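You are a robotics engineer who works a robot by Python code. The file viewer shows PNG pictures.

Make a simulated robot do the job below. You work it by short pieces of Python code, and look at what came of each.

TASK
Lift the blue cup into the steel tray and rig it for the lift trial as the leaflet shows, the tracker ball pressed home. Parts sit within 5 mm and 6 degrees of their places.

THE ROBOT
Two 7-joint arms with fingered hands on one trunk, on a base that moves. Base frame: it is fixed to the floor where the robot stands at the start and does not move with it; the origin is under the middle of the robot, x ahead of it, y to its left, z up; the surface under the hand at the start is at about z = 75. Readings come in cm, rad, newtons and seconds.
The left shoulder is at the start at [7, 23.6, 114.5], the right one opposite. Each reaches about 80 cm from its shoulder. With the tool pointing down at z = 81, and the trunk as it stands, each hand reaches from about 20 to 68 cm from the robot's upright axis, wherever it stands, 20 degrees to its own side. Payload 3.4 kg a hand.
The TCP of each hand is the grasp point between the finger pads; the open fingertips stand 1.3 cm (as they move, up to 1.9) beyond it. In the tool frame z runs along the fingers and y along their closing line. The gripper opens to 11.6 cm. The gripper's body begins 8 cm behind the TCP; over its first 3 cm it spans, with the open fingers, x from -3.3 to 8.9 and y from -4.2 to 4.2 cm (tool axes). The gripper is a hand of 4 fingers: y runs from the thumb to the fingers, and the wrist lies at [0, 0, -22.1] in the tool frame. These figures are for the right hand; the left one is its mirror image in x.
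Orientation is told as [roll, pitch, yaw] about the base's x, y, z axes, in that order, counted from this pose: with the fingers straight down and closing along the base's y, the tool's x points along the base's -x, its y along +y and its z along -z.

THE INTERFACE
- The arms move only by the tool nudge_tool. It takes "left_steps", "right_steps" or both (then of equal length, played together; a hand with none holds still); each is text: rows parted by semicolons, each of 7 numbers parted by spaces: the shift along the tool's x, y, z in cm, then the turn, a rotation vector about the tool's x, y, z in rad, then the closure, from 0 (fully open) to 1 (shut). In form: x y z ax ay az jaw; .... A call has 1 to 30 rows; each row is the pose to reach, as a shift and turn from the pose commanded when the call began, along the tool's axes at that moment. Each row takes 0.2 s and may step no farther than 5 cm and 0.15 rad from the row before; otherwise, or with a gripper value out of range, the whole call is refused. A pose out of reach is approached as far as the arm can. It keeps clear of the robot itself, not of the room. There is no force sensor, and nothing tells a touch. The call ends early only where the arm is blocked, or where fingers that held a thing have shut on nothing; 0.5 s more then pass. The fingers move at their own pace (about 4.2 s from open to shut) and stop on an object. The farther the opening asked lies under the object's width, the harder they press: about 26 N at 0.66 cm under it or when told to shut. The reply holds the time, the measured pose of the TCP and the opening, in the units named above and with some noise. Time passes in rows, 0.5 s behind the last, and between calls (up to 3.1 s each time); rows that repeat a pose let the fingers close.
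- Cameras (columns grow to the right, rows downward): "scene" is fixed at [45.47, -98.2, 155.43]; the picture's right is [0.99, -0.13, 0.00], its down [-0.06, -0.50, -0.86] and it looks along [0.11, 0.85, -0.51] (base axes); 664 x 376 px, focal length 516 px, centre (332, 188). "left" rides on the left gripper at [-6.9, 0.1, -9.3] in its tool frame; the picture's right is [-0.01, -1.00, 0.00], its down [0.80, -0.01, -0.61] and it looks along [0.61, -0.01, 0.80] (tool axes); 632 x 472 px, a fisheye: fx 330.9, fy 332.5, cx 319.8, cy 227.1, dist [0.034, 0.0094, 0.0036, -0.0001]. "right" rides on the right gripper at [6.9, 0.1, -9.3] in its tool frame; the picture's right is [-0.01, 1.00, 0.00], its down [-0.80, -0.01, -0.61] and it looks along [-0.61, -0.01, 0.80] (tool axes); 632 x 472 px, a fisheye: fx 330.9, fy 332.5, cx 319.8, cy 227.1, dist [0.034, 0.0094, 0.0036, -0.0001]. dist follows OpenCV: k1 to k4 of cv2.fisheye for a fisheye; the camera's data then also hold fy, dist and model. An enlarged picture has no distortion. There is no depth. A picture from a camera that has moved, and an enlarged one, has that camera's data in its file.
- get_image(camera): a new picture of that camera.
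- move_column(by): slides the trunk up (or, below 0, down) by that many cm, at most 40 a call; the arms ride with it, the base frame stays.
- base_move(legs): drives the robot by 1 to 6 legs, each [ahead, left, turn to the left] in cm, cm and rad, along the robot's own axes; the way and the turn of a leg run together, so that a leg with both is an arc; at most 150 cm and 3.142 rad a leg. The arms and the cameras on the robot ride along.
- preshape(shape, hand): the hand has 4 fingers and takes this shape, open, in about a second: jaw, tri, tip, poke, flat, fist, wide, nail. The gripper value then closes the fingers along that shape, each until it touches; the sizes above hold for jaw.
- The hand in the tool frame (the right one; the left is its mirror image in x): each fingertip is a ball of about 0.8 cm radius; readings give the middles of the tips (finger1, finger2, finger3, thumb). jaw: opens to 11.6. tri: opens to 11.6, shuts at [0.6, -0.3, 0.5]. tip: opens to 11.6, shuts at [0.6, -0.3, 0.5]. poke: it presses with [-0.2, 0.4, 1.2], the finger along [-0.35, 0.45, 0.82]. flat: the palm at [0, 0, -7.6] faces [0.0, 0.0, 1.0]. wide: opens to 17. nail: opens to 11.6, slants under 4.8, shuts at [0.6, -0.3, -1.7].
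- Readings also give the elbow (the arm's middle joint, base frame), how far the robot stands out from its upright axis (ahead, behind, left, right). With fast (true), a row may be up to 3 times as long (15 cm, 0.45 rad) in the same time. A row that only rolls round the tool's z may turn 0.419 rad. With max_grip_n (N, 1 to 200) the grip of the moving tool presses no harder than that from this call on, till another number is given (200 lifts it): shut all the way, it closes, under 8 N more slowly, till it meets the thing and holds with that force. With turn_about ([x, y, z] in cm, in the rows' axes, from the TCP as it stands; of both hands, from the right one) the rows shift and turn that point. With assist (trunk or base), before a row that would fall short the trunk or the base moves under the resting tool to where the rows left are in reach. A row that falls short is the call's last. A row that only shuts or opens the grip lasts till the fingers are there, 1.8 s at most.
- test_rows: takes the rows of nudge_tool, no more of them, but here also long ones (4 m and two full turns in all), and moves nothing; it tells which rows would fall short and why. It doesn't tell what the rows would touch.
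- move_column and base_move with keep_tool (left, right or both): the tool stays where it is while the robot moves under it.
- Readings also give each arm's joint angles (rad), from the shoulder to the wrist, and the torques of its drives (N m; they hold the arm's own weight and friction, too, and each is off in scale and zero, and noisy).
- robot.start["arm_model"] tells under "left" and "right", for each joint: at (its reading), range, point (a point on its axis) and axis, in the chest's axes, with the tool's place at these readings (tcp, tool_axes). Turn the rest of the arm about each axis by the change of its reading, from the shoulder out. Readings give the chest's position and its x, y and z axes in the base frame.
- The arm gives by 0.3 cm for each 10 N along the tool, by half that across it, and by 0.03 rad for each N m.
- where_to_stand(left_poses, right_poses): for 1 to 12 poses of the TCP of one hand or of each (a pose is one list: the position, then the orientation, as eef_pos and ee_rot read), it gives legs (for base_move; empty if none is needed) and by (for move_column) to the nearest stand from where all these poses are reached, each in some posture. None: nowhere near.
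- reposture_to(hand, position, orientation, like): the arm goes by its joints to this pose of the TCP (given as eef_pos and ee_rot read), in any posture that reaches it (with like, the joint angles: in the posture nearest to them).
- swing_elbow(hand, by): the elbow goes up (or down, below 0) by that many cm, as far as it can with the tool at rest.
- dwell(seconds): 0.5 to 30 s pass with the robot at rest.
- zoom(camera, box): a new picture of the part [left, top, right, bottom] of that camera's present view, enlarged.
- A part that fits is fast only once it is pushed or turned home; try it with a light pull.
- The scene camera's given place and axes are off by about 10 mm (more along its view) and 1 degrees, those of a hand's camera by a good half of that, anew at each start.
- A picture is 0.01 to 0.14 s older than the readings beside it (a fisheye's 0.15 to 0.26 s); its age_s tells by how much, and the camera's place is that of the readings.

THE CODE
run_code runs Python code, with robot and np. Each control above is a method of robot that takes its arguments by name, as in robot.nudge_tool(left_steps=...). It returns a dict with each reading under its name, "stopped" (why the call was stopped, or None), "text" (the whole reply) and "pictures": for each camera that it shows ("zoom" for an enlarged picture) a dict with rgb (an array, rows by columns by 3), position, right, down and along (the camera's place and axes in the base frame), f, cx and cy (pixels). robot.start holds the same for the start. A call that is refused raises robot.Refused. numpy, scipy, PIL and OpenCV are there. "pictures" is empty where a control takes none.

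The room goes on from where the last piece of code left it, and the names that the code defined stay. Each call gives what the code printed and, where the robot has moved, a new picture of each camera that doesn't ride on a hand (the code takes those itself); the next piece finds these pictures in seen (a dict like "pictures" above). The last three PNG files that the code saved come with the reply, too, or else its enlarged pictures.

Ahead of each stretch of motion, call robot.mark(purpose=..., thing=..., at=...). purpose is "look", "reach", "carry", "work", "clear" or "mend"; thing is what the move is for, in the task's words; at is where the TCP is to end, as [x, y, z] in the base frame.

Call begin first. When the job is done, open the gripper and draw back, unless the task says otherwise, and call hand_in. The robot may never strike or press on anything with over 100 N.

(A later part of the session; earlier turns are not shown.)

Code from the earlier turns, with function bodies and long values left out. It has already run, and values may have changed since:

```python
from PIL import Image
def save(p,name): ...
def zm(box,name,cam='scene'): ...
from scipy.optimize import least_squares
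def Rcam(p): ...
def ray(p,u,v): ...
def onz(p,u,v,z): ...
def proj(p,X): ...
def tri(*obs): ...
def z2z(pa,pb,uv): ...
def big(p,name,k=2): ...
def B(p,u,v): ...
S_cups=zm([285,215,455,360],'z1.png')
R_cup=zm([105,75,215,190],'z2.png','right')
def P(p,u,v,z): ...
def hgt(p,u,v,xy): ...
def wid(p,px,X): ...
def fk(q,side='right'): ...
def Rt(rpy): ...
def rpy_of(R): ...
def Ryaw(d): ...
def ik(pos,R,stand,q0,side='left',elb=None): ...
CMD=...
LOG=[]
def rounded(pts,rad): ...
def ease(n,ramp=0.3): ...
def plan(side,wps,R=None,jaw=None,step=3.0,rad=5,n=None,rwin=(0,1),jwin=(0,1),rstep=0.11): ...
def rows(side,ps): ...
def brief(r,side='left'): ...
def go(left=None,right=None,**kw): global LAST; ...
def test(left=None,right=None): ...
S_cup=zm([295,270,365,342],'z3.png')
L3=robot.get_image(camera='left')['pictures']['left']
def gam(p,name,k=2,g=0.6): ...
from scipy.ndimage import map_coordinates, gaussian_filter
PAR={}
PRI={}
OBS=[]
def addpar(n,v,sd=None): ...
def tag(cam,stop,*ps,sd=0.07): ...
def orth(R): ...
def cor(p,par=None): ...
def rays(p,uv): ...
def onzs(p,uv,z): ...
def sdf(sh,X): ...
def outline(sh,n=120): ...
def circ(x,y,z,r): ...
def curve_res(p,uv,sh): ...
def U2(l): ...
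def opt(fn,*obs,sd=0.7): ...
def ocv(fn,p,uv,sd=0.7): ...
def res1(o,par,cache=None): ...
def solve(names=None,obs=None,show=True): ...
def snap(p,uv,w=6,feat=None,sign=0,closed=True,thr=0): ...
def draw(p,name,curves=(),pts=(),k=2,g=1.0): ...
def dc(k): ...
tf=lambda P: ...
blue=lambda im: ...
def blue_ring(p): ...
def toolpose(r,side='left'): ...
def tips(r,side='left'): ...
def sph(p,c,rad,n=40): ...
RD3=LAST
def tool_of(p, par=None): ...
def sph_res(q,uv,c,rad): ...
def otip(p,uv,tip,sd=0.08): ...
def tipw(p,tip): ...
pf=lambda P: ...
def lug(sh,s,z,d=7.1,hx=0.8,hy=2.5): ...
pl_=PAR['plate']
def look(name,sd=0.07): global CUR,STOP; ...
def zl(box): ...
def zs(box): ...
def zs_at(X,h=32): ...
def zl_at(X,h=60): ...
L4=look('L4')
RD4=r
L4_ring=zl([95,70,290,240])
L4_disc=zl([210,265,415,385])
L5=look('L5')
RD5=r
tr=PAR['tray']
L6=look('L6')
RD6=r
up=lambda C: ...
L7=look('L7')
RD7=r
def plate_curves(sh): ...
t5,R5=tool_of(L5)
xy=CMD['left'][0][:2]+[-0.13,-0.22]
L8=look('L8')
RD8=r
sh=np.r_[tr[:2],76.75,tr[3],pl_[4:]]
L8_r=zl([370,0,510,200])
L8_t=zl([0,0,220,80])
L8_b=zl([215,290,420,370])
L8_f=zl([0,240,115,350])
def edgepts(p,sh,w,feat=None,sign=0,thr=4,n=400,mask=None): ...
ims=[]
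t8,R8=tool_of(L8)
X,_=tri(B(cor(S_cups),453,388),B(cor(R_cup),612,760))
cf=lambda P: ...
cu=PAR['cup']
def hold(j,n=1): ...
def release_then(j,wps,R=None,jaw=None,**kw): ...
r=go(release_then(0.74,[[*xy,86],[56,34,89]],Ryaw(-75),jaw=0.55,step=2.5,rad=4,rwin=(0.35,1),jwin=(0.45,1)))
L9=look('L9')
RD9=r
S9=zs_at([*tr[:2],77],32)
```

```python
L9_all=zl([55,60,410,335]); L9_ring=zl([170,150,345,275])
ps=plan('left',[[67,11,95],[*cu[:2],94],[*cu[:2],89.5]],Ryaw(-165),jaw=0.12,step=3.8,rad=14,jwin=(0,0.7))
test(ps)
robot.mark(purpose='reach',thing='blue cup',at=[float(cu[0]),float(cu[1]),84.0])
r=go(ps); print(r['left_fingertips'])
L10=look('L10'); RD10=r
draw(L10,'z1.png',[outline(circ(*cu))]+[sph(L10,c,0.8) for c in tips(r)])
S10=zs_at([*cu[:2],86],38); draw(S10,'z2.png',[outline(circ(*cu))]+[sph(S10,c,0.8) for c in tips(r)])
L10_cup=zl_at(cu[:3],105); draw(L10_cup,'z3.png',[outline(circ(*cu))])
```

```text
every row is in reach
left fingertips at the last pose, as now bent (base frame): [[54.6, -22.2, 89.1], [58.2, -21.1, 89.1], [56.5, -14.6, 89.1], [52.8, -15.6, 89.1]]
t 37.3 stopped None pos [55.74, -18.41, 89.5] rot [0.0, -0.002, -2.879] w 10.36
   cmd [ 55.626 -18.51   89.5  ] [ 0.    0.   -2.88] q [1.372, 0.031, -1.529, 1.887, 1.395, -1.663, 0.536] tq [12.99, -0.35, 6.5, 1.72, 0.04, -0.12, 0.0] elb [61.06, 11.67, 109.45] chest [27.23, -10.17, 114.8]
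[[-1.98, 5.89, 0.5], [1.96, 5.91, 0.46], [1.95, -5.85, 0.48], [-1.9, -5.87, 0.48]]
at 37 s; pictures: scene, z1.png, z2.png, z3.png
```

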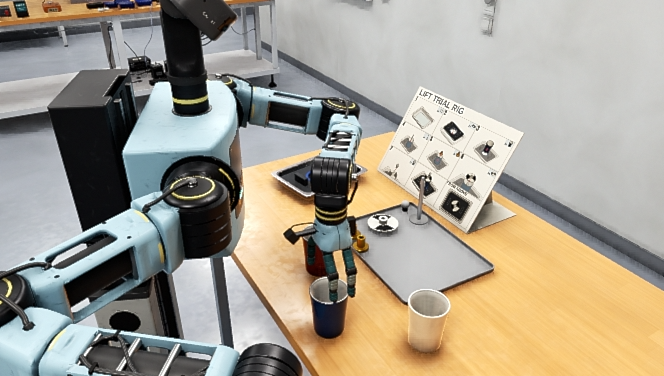

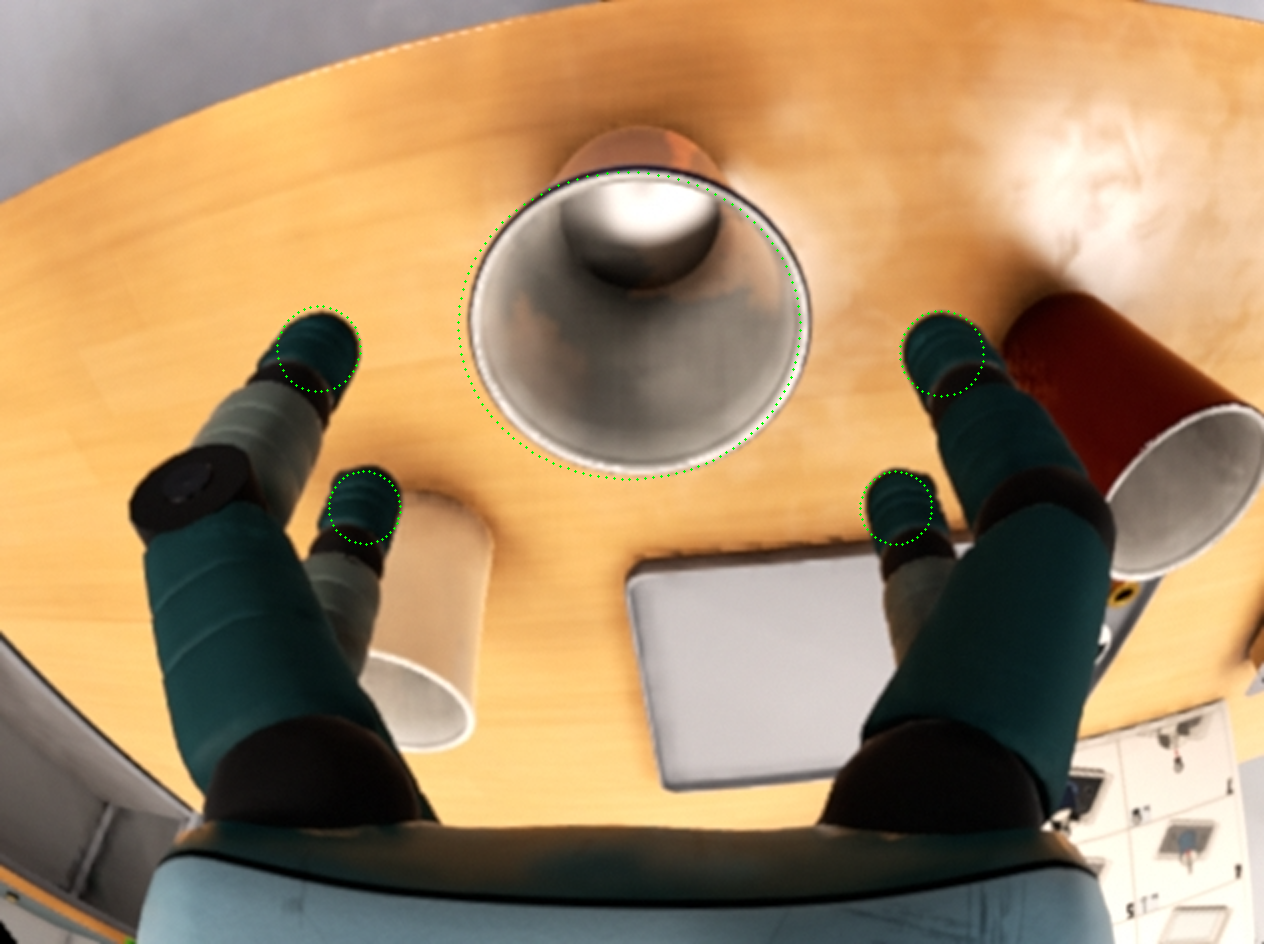

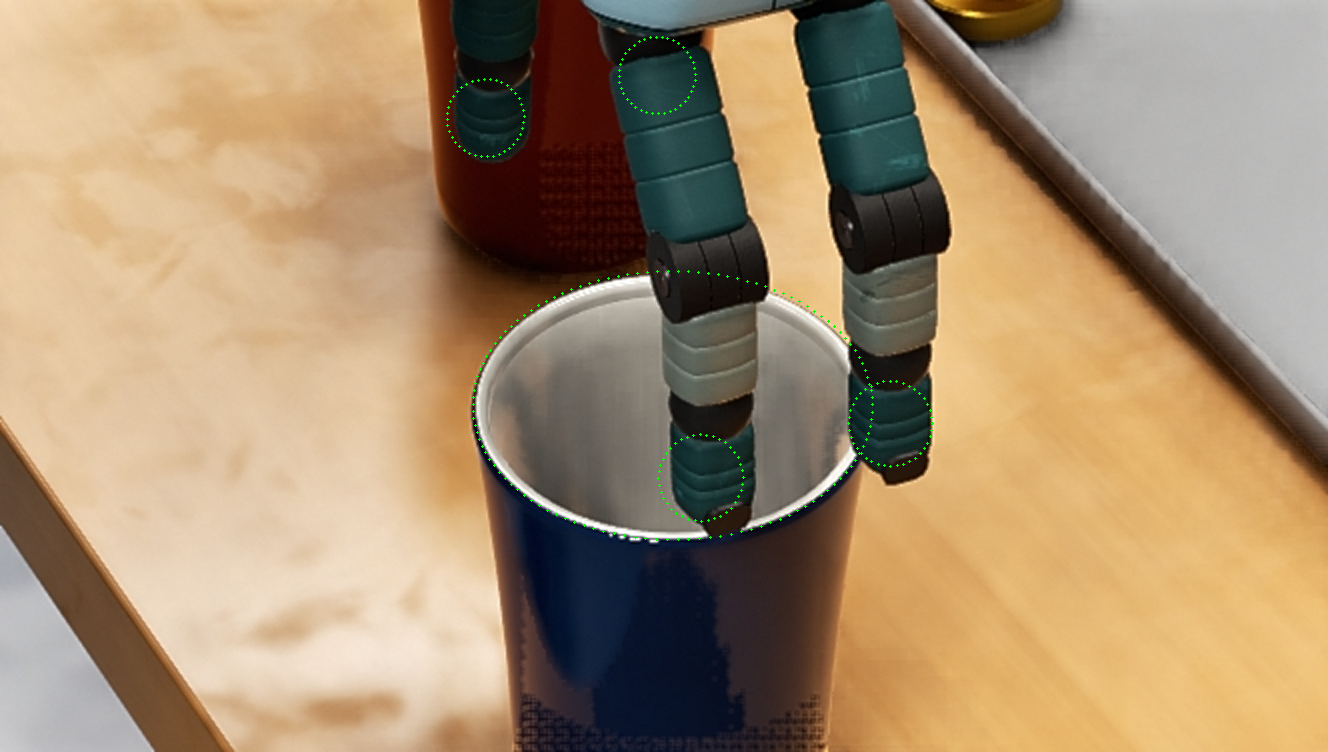

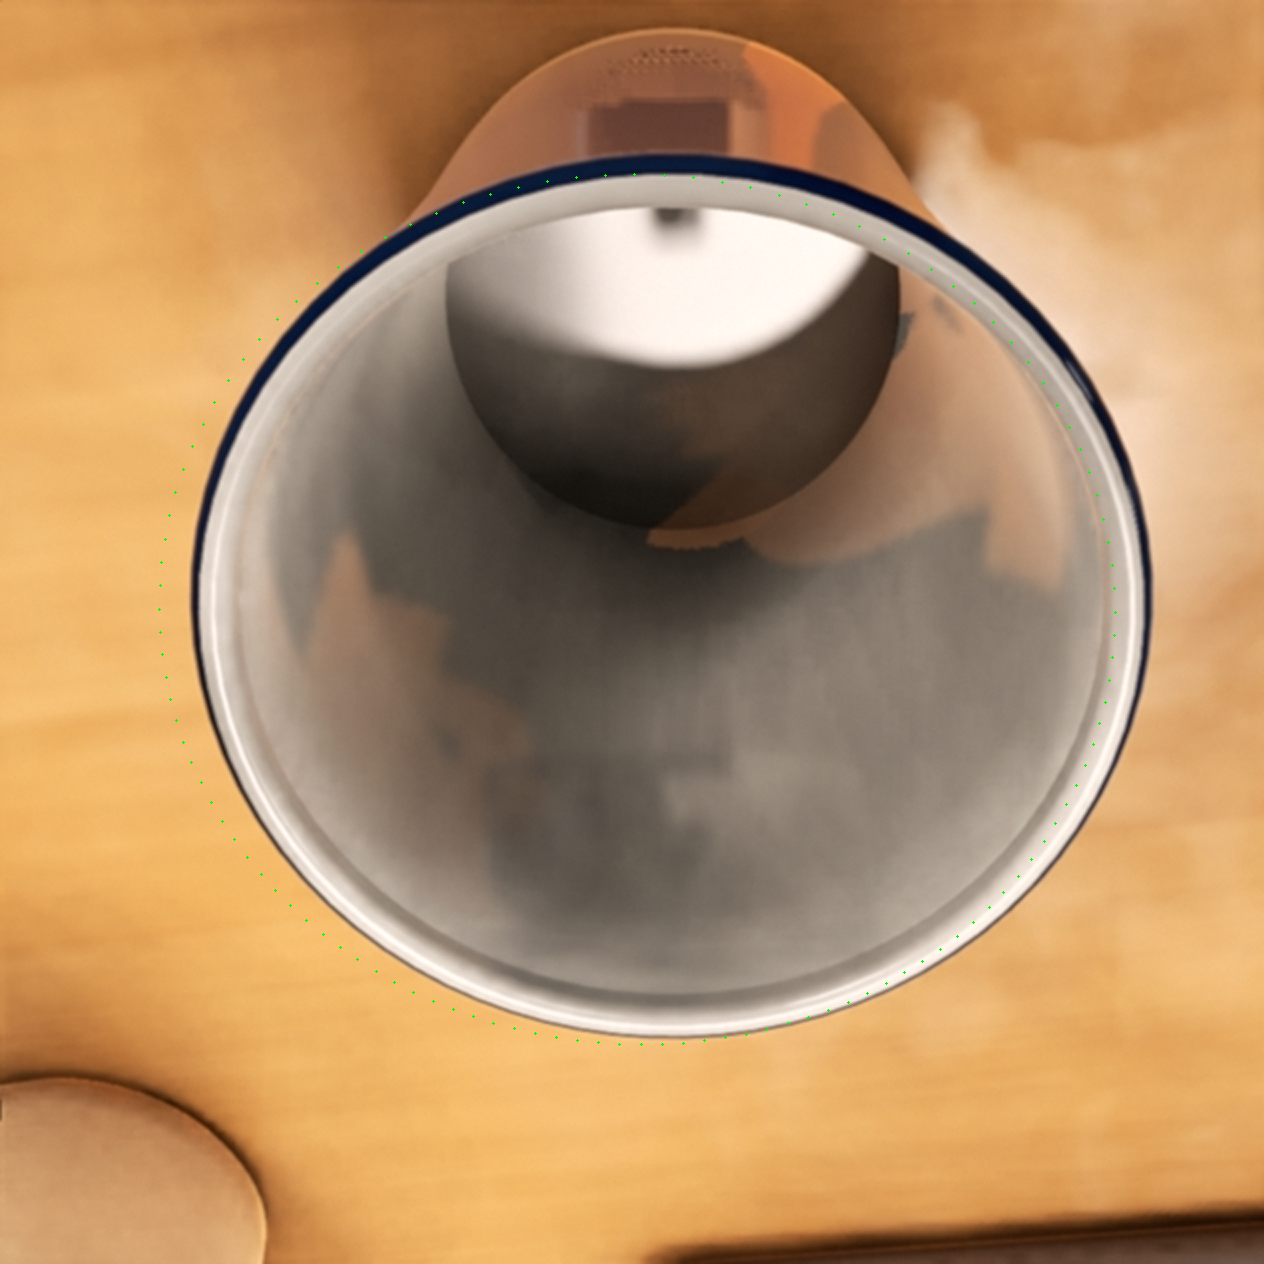

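```python
STOPS={}
def cmd_of(r):
    for p,R,x in LOG:
        if x['time_s']==r['time_s']: return p,R
def setprior(p,r,usecmd=True,show=True):
    n='s_'+p['stop']; z=dict(PAR); z[n]=np.zeros(6); t,R=tool_of(p,z); e=np.array(r['left_eef_pos']); c,Rc=cmd_of(r)
    m=(0.4*t+0.4*e+0.2*c) if usecmd else (t+e)/2
    PRI[n]=(np.r_[orth(Rcam(p)).T@(m-t),0,0,0],np.array([.06,.06,.06,.002,.002,.002])); PAR[n]=PRI[n][0].copy(); STOPS[p['stop']]=(p,r)
    if show: print(p['stop'],'cam-cmd',t-c,'eef-cmd',e-c,'rot cam',rpy_of(R)-rpy_of(Rc),'rot eef',np.array(r['left_ee_rot'])-rpy_of(Rc))
for p,r_ in ((L3,RD3),(L4,RD4),(L5,RD5),(L6,RD6),(L7,RD7),(L8,RD8),(L9,RD9),(L10,RD10)): setprior(p,r_)
ocv(cf,L10_cup,U2([191,600, 1153,595, 672,153, 680,1039, 404,226, 945,228, 260,352, 1082,366, 290,868, 1060,861, 450,990, 900,987]),sd=1.5)
opt(dc(2),(L4_disc,599,686));opt(dc(3),(L4_disc,211,621));opt(dc(0),(L4_disc,166,829));opt(dc(1),(L4_disc,515,880));opt(lambda P:P['disc'][[0,1,5]],(L4_disc,360,847));opt(lambda P:np.r_[P['w2'],P['wz']],(L4_disc,1041,847))
addpar('plate2',[*tr[:2],76.75,tr[3]])
p2r=lambda P:circ(*P['plate2'][:3],P['ringr'][0])
ocv(p2r,S9,blue_ring(S9),sd=0.5)
pts=edgepts(L9_ring,p2r(PAR),14,blue,-1,12,n=80); ocv(p2r,L9_ring,pts,sd=0.8)
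pt2=edgepts(L9_all,tr,6,lambda im:im[...,0]-im[...,2],1,12,n=150); ocv(tf,L9_all,pt2,sd=1.2)
ft10=RD10['left_fingertips']
opt(tipw(L10,ft10[0]),(S10,713,482),sd=2.5);opt(tipw(L10,ft10[1]),(S10,890,430),sd=2.5);opt(tipw(L10,ft10[3]),(S10,491,123),sd=2.5)
ft9=RD9['left_fingertips']
opt(tipw(L9,ft9[0]),(S9,671,207),sd=2);opt(tipw(L9,ft9[1]),(S9,616,145),sd=2);opt(tipw(L9,ft9[3]),(S9,408,257),sd=2)
solve(show=['m_left','m_scene','cup','plate2','tray','s_L9','s_L10','mast','ball','w1','w2','disc','wz'])
print([round(float(np.sqrt(np.mean(res1(o,PAR)**2))),2) for o in OBS[-16:]])
for k,(p,r_) in STOPS.items(): print(k,tool_of(p)[0]-cmd_of(r_)[0])
Image.fromarray(np.hstack([draw(L9_all,None,[outline(PAR['tray'],300)],[pt2],k=1),draw(L9_ring,None,[outline(p2r(PAR))],[pts],k=1)])).save('z1.png')
cu=PAR['cup']; q=cor(L10_cup); uv=U2([446,290,901,290,675,529,500,440,850,432,590,508,770,503])
s=least_squares(lambda x:curve_res(q,uv,circ(cu[0],cu[1],x[0],x[1])),[76,2.9]); print('inner floor',s.x,s.fun)
```

```text
L3 cam-cmd [-0.019  0.175  0.196] eef-cmd [0.03 0.05 0.18] rot cam [ 0.003  0.005 -0.   ] rot eef [ 0.002  0.004 -0.001]
L4 cam-cmd [-0.052  0.058  0.052] eef-cmd [ 0.038  0.047 -0.02 ] rot cam [ 0.001  0.003 -0.003] rot eef [ 0.002  0.004 -0.004]
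L5 cam-cmd [-0.137  0.05  -0.131] eef-cmd [-0.162  0.117 -0.1  ] rot cam [ 0.002  0.003 -0.006] rot eef [ 0.002  0.004 -0.004]
L6 cam-cmd [-0.169  0.009  0.007] eef-cmd [-0.132  0.087  0.14 ] rot cam [-0.003  0.004 -0.004] rot eef [-0.001  0.004 -0.004]
L7 cam-cmd [0.101 0.248 0.112] eef-cmd [0.028 0.288 0.1  ] rot cam [-0.003  0.003  0.   ] rot eef [-0.002  0.002  0.001]
L8 cam-cmd [-0.171  0.161  0.184] eef-cmd [0.068 0.168 0.11 ] rot cam [ 0.002  0.005 -0.003] rot eef [ 0.001  0.005 -0.003]
L9 cam-cmd [-0.015  0.06   0.096] eef-cmd [-0.02 -0.01  0.11] rot cam [ 0.     0.002 -0.   ] rot eef [-0.003  0.002  0.002]
L10 cam-cmd [0.11  0.143 0.013] eef-cmd [0.114 0.1   0.   ] rot cam [-0.004 -0.003  0.001] rot eef [ 0.    -0.002  0.001]
cost 60.6 n 806
m_scene [-0.6323 -0.3972  0.6155  0.0069  0.0105  0.0007] +- [0.167 0.151 0.203 0.001 0.001 0.001]
m_left [ 0.2508 -0.0051 -0.7438  0.002  -0.0073  0.0047] +- [0.039 0.027 0.038 0.002 0.002 0.001]
w1 [67.2281  7.6532] +- [0.039 0.044]
w2 [66.1405 13.3894] +- [0.04  0.048]
wz [78.7584] +- [0.054]
disc [75.0942 16.984  76.3965  0.6923  3.9714 77.7611] +- [0.045 0.054 0.059 0.002 0.009 0.059]
mast [85.6307 18.4351 75.758  88.8785] +- [0.059 0.067 0.082 0.063]
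ball [83.141  23.8764 77.3798] +- [0.058 0.076 0.072]
tray [60.9868 45.0888 78.0278  0.5803 12.7839  9.5693  1.5978] +- [0.071 0.095 0.077 0.003 0.034 0.036 0.117]
cup [ 55.532  -18.4336  85.5576   4.0687] +- [0.05  0.051 0.062 0.013]
s_L9 [-0.0241 -0.0479  0.0296 -0.0007  0.0007 -0.0006] +- [0.05  0.048 0.051 0.002 0.002 0.002]
s_L10 [-0.1261 -0.0068  0.0502 -0.0002 -0.0017 -0.0005] +- [0.049 0.047 0.048 0.002 0.002 0.002]
plate2 [    60.8492     44.6941     76.8893 744041.358 ] +- [0.067 0.105 0.084 0.   ]
[1.22, 0.45, 0.76, 0.22, 0.04, 0.25, 0.51, 0.68, 0.27, 1.06, 1.7, 2.73, 0.46, 0.46, 2.23, 0.22]
L3 [0.002 0.046 0.199]
L4 [-0.063  0.05  -0.025]
L5 [-0.119  0.067 -0.092]
L6 [-0.12   0.038  0.059]
L7 [0.051 0.214 0.085]
L8 [-0.041  0.132  0.118]
L9 [0.003 0.051 0.048]
L10 [ 0.176  0.01  -0.03 ]
inner floor [75.625  2.925] [-1.099  2.002  1.962 -1.904 -0.719 -0.933  0.69 ]
at 37 s; pictures: z1.png
```

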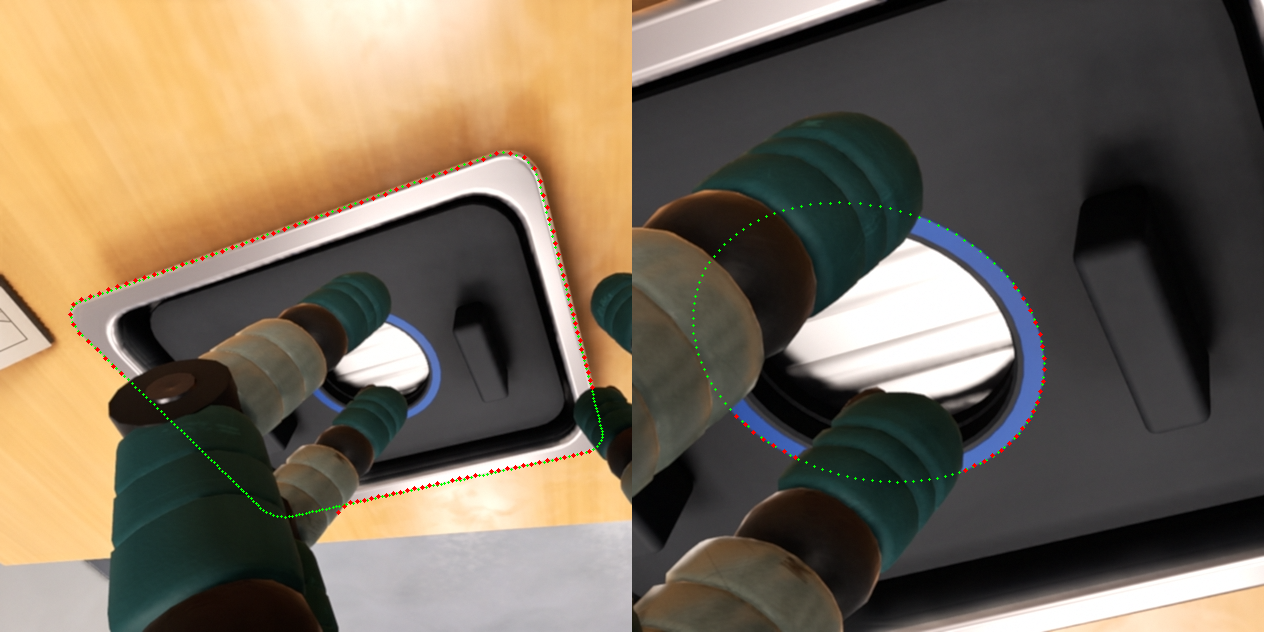

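```python
PAR['plate2'][3]=0.583; PRI['plate2']=(PAR['plate2'].copy(),np.array([9,9,9,.3]))
p2f=lambda P:(P['plate2'][0],P['plate2'][1],P['plate2'][2]-0.02,P['plate2'][3],P['plate'][4]-P['bev'][0],P['plate'][5]-P['bev'][0],P['plate'][6]-P['bev'][0])
addpar('bev',[0.1],0.1)
pts=edgepts(L9_all,p2f(PAR),5,lambda im:np.minimum(im.mean(2),75),-1,3,n=200)
X=onzs(cor(L9_all),pts,76.85); d=sdf(p2f(PAR),X)
im=np.asarray(L9_all['rgb']).astype(float)
def notfinger(p,pts,rad=7):
    im=np.asarray(p['rgb']).astype(float); sat=gaussian_filter(im.max(2)-im.min(2),1)
    from scipy.ndimage import maximum_filter
    m=maximum_filter(sat,2*rad+1); return pts[m[pts[:,1].astype(int),pts[:,0].astype(int)]<14]
pts=notfinger(L9_all,pts,4); ocv(p2f,L9_all,pts,sd=0.6)
pS=notfinger(S9,edgepts(S9,p2f(PAR),3,lambda im:np.minimum(im.mean(2),75),-1,4,n=200),4); pS=pS[pS[:,1]<200]; ocv(p2f,S9,pS,sd=0.7)
solve(show=['m_left','m_scene','cup','plate2','tray','s_L9','bev'])
draw(L9_all,'z1.png',[outline(p2f(PAR),300),outline(PAR['tray'],300)],[pts],g=0.7);draw(S9,'z2.png',[outline(p2f(PAR),300),outline(PAR['tray'],300)],[pS],g=0.7)
```

```text
cost 67.3 n 1035
m_scene [-0.6416 -0.3391  0.6142  0.0074  0.0106  0.0007] +- [0.162 0.141 0.2   0.001 0.001 0.001]
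m_left [ 0.2562 -0.0091 -0.7438  0.0016 -0.0076  0.0048] +- [0.038 0.027 0.038 0.001 0.002 0.001]
tray [60.9921 45.0962 78.0447  0.5802 12.7854  9.5704  1.6008] +- [0.07  0.094 0.075 0.003 0.034 0.035 0.117]
cup [ 55.5312 -18.4337  85.5504   4.0696] +- [0.049 0.051 0.061 0.013]
s_L9 [-0.0242 -0.0536  0.0339 -0.0011  0.0007 -0.0004] +- [0.05  0.048 0.051 0.002 0.002 0.002]
plate2 [60.8512 44.6588 76.9325  0.5697] +- [0.066 0.09  0.074 0.003]
bev [0.04] +- [0.027]
at 37 s; pictures: z1.png, z2.png
```

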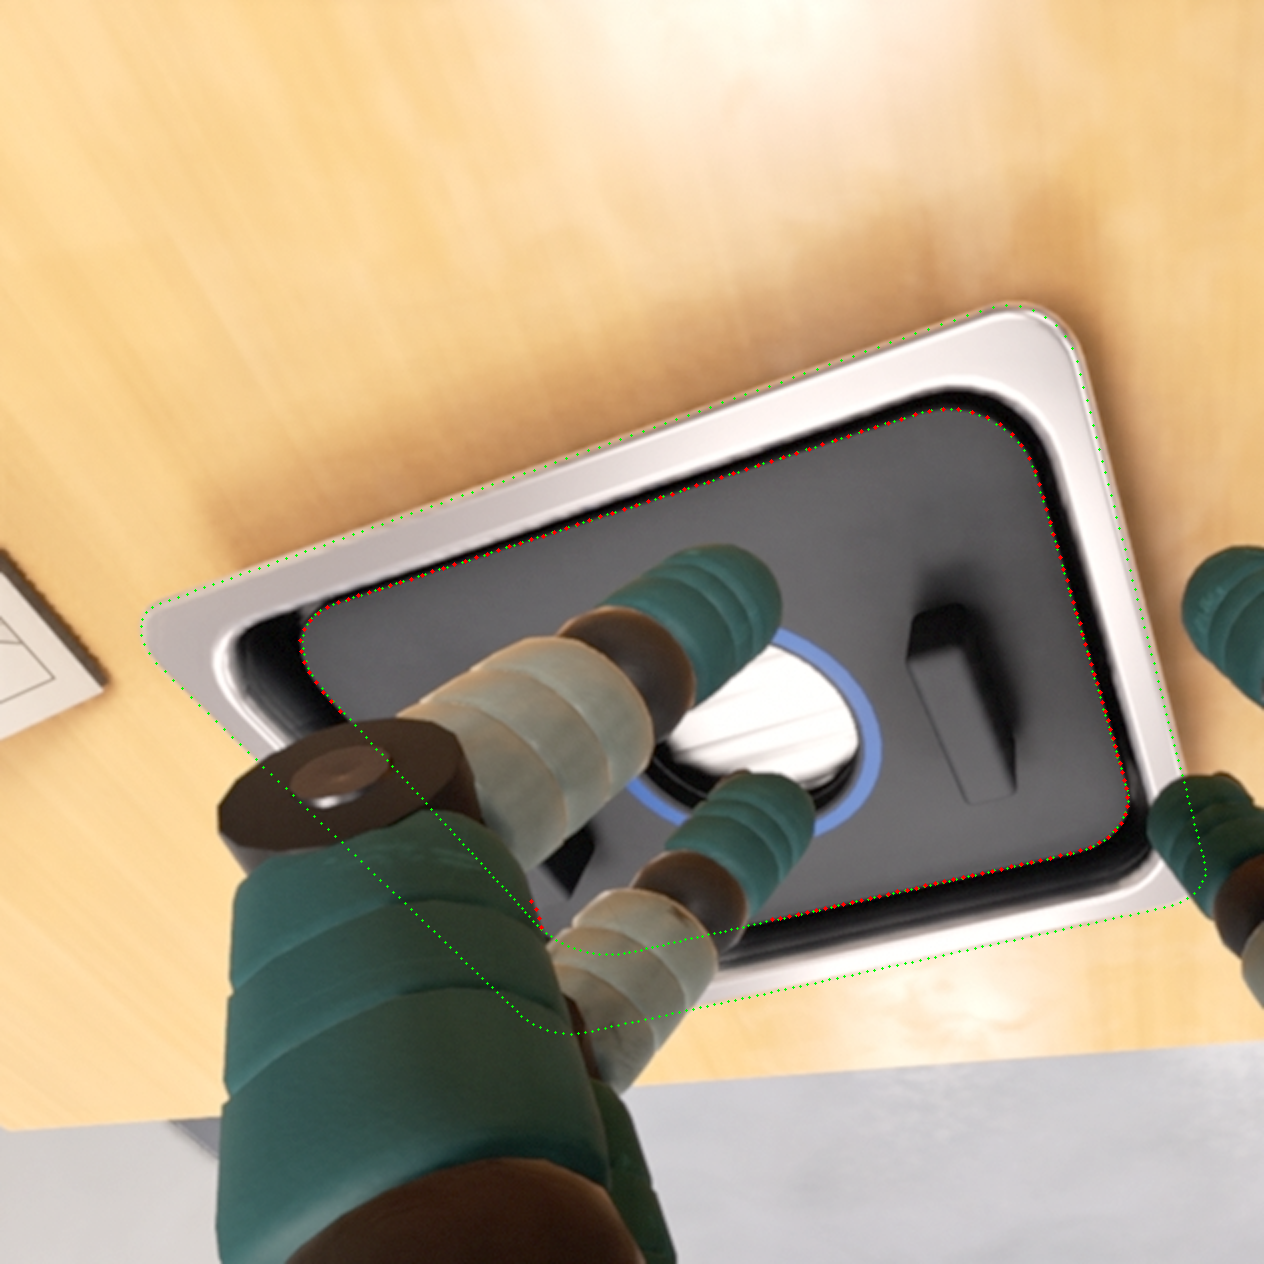

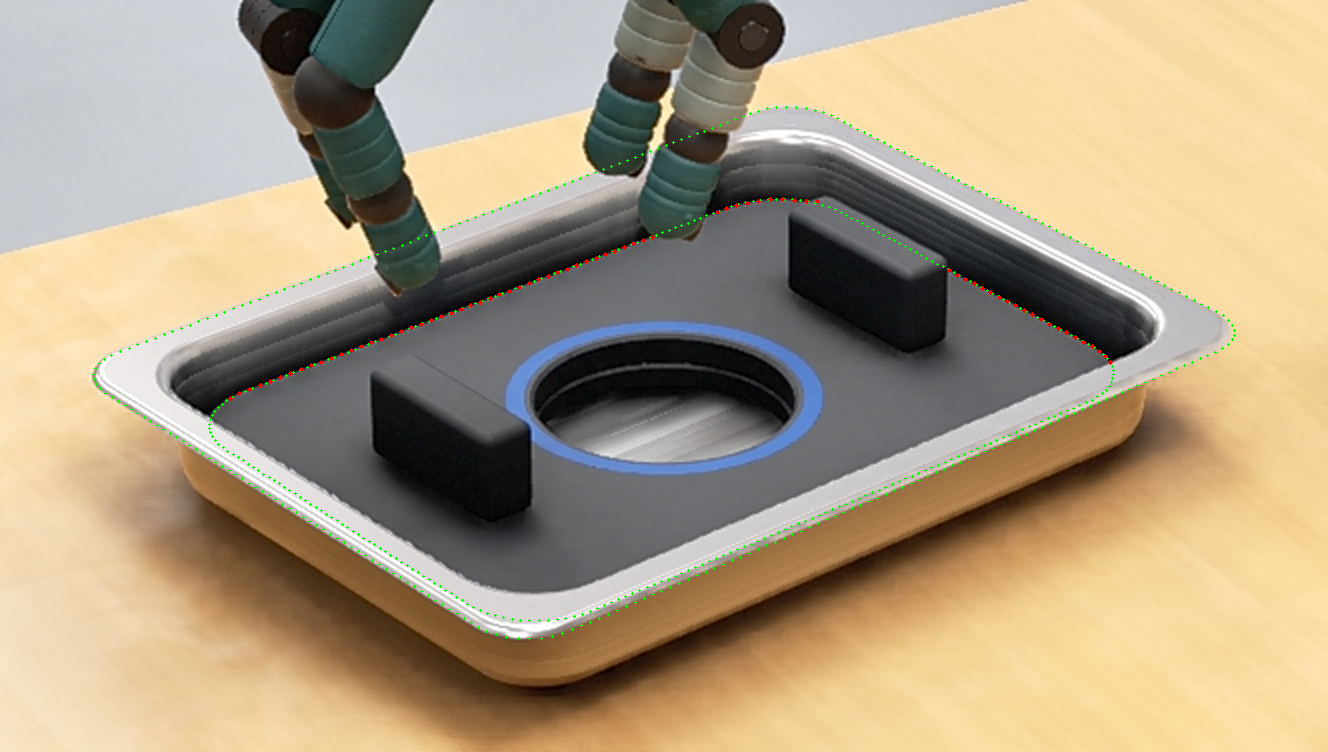

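```python
cu=PAR['cup']; xy=cu[:2]-[0.14,0.03]
ps=plan('left',[[*xy,84.0]],jaw=0.2,step=1.5)
ps+=[(ps[-1][0],ps[-1][1],0.6)]
r=go(ps,max_grip_n=15); print(r['left_fingertips'])
L11=look('L11'); RD11=r; setprior(L11,r)
L11_cup=zl([195,130,440,340])
draw(L11,'z1.png',[outline(circ(*cu))]+[sph(L11,c,0.8) for c in tips(r)])
S11=zs_at([*cu[:2],82],38); draw(S11,'z2.png',[outline(circ(*cu)),outline(circ(*cu[:2],75.1,3.0))]+[sph(S11,c,0.8) for c in tips(r)])
```

```text
t 39.9 stopped None pos [55.41, -18.37, 83.96] rot [0.0, -0.002, -2.879] w 6.22
   cmd [ 55.391 -18.464  84.   ] [ 0.    0.   -2.88] q [1.292, 0.04, -1.641, 1.862, 1.283, -1.574, 0.525] tq [12.88, -0.8, 6.48, 2.47, 0.04, -0.11, 0.02] elb [60.55, 11.6, 106.59] chest [27.24, -10.19, 114.8]
[[-1.97, 4.05, 0.52], [1.89, 4.02, 0.47], [1.91, -3.99, 0.52], [-1.9, -3.79, 0.43]]
L11 cam-cmd [-0.015  0.1    0.034] eef-cmd [ 0.019  0.094 -0.04 ] rot cam [-0.002 -0.002 -0.001] rot eef [ 0.    -0.002  0.001]
at 40 s; pictures: scene, z1.png, z2.png
```

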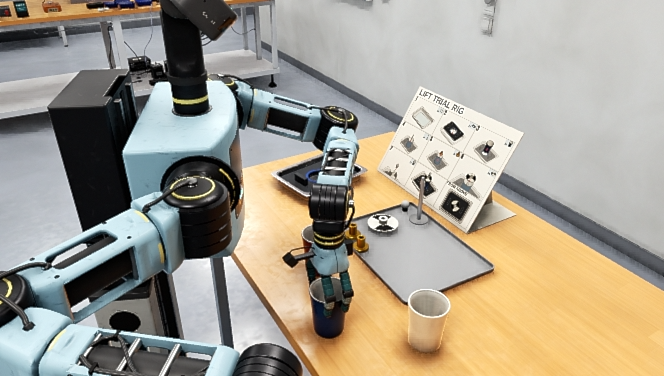

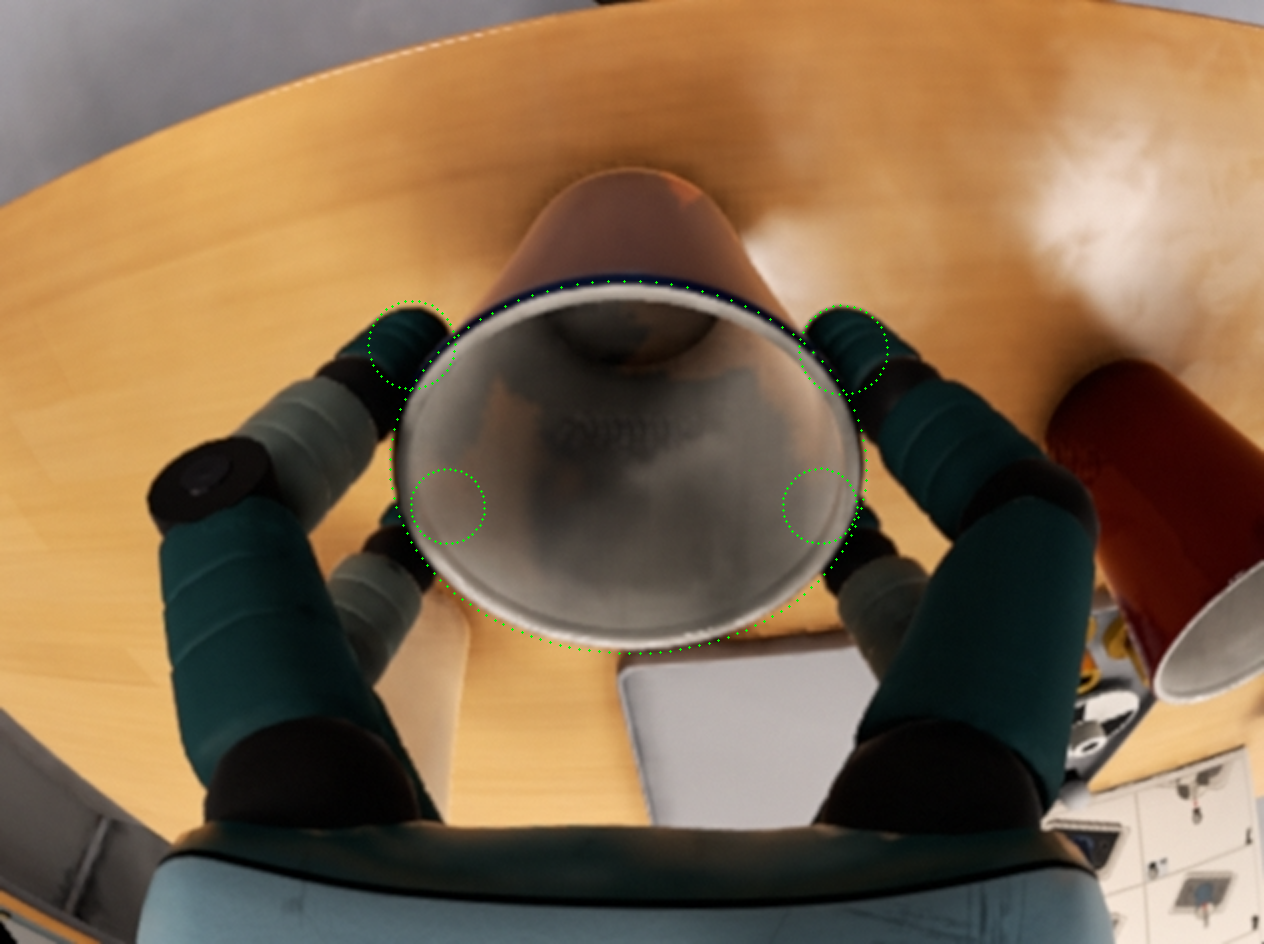

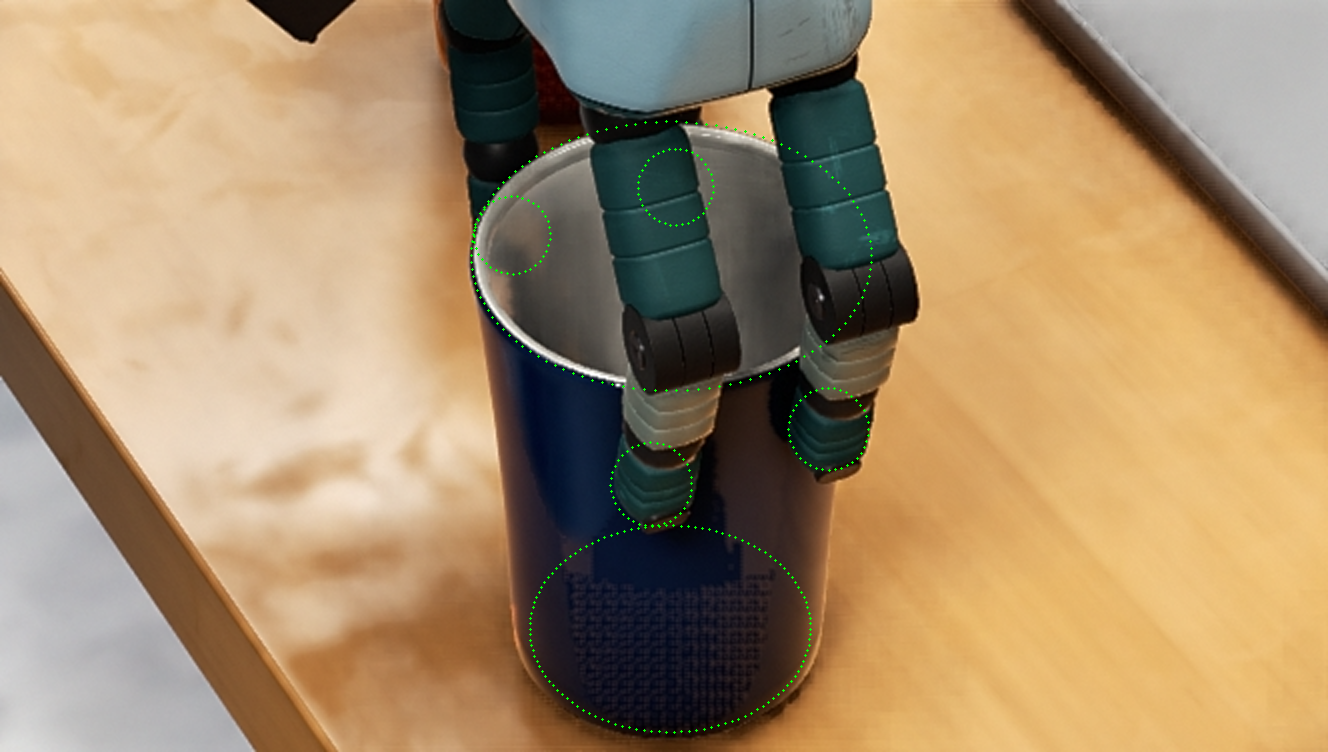

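```python
h=PAR['plate2']; xy=h[:2]-[0.0,0.1]
ps=plan('left',[[55.8,-18.3,96.5],[68,8,96.5],[*xy,95],[*xy,89]],step=3.4,rad=11)
test(ps)
print(len(ps),min(np.hypot(p[0]-55.7,p[1]-1.3)+(100 if p[2]-9>87 else 0) for p,R,j in ps))
robot.mark(purpose='carry',thing='blue cup into the hole of the plate in the steel tray',at=[float(h[0]),float(h[1]),84.3])
r=go(ps); print(r['left_fingertips'])
L12=look('L12'); RD12=r; setprior(L12,r)
L12_cup=zl([195,130,440,340]); L12_all=zl([140,0,500,290]); L12_ring=zl([235,50,400,170])
t11,R11=tool_of(L11); t12,R12=tool_of(L12)
def cupc(c): return [outline(circ(*c[:3],4.07)),outline(circ(c[0],c[1],c[2]-10.45,3.05)),outline(circ(c[0],c[1],c[2]-9,3.32))]
c=t12+R12@R11.T@(cu[:3]-t11); print(c)
cc=cupc(c)+[outline(p2r(PAR)),outline(p2f(PAR),300),outline(PAR['tray'],300)]
draw(L12_all,'z1.png',cc,g=0.7)
S12=zs_at([*h[:2],83],34); draw(S12,'z2.png',cc)
draw(L12_ring,'z3.png',cc,g=0.7)
```

```text
every row is in reach
left fingertips at the last pose, as now bent (base frame): [[60.0, 40.3, 88.6], [63.7, 41.2, 88.6], [61.7, 49.0, 88.6], [58.0, 47.8, 88.7]]
30 16.04220141394716
t 47.5 stopped None pos [60.92, 44.61, 89.16] rot [0.0, -0.003, -2.879] w 6.21
   cmd [60.851 44.559 89.   ] [ 0.    0.   -2.88] q [1.251, 1.808, -1.4, 1.775, 1.614, -1.422, -1.337] tq [5.85, 3.15, 7.45, -0.76, -0.03, -0.1, 0.01] elb [30.72, 40.74, 115.9] chest [27.29, -10.04, 114.15]
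[[-1.97, 4.05, 0.52], [1.89, 4.02, 0.47], [1.91, -3.99, 0.52], [-1.85, -3.79, 0.44]]
L12 cam-cmd [0.052 0.074 0.234] eef-cmd [0.069 0.051 0.16 ] rot cam [-0.002 -0.002 -0.   ] rot eef [ 0.    -0.003  0.001]
[61.038 44.562 90.71 ]
at 48 s; pictures: scene, z1.png, z2.png, z3.png
```

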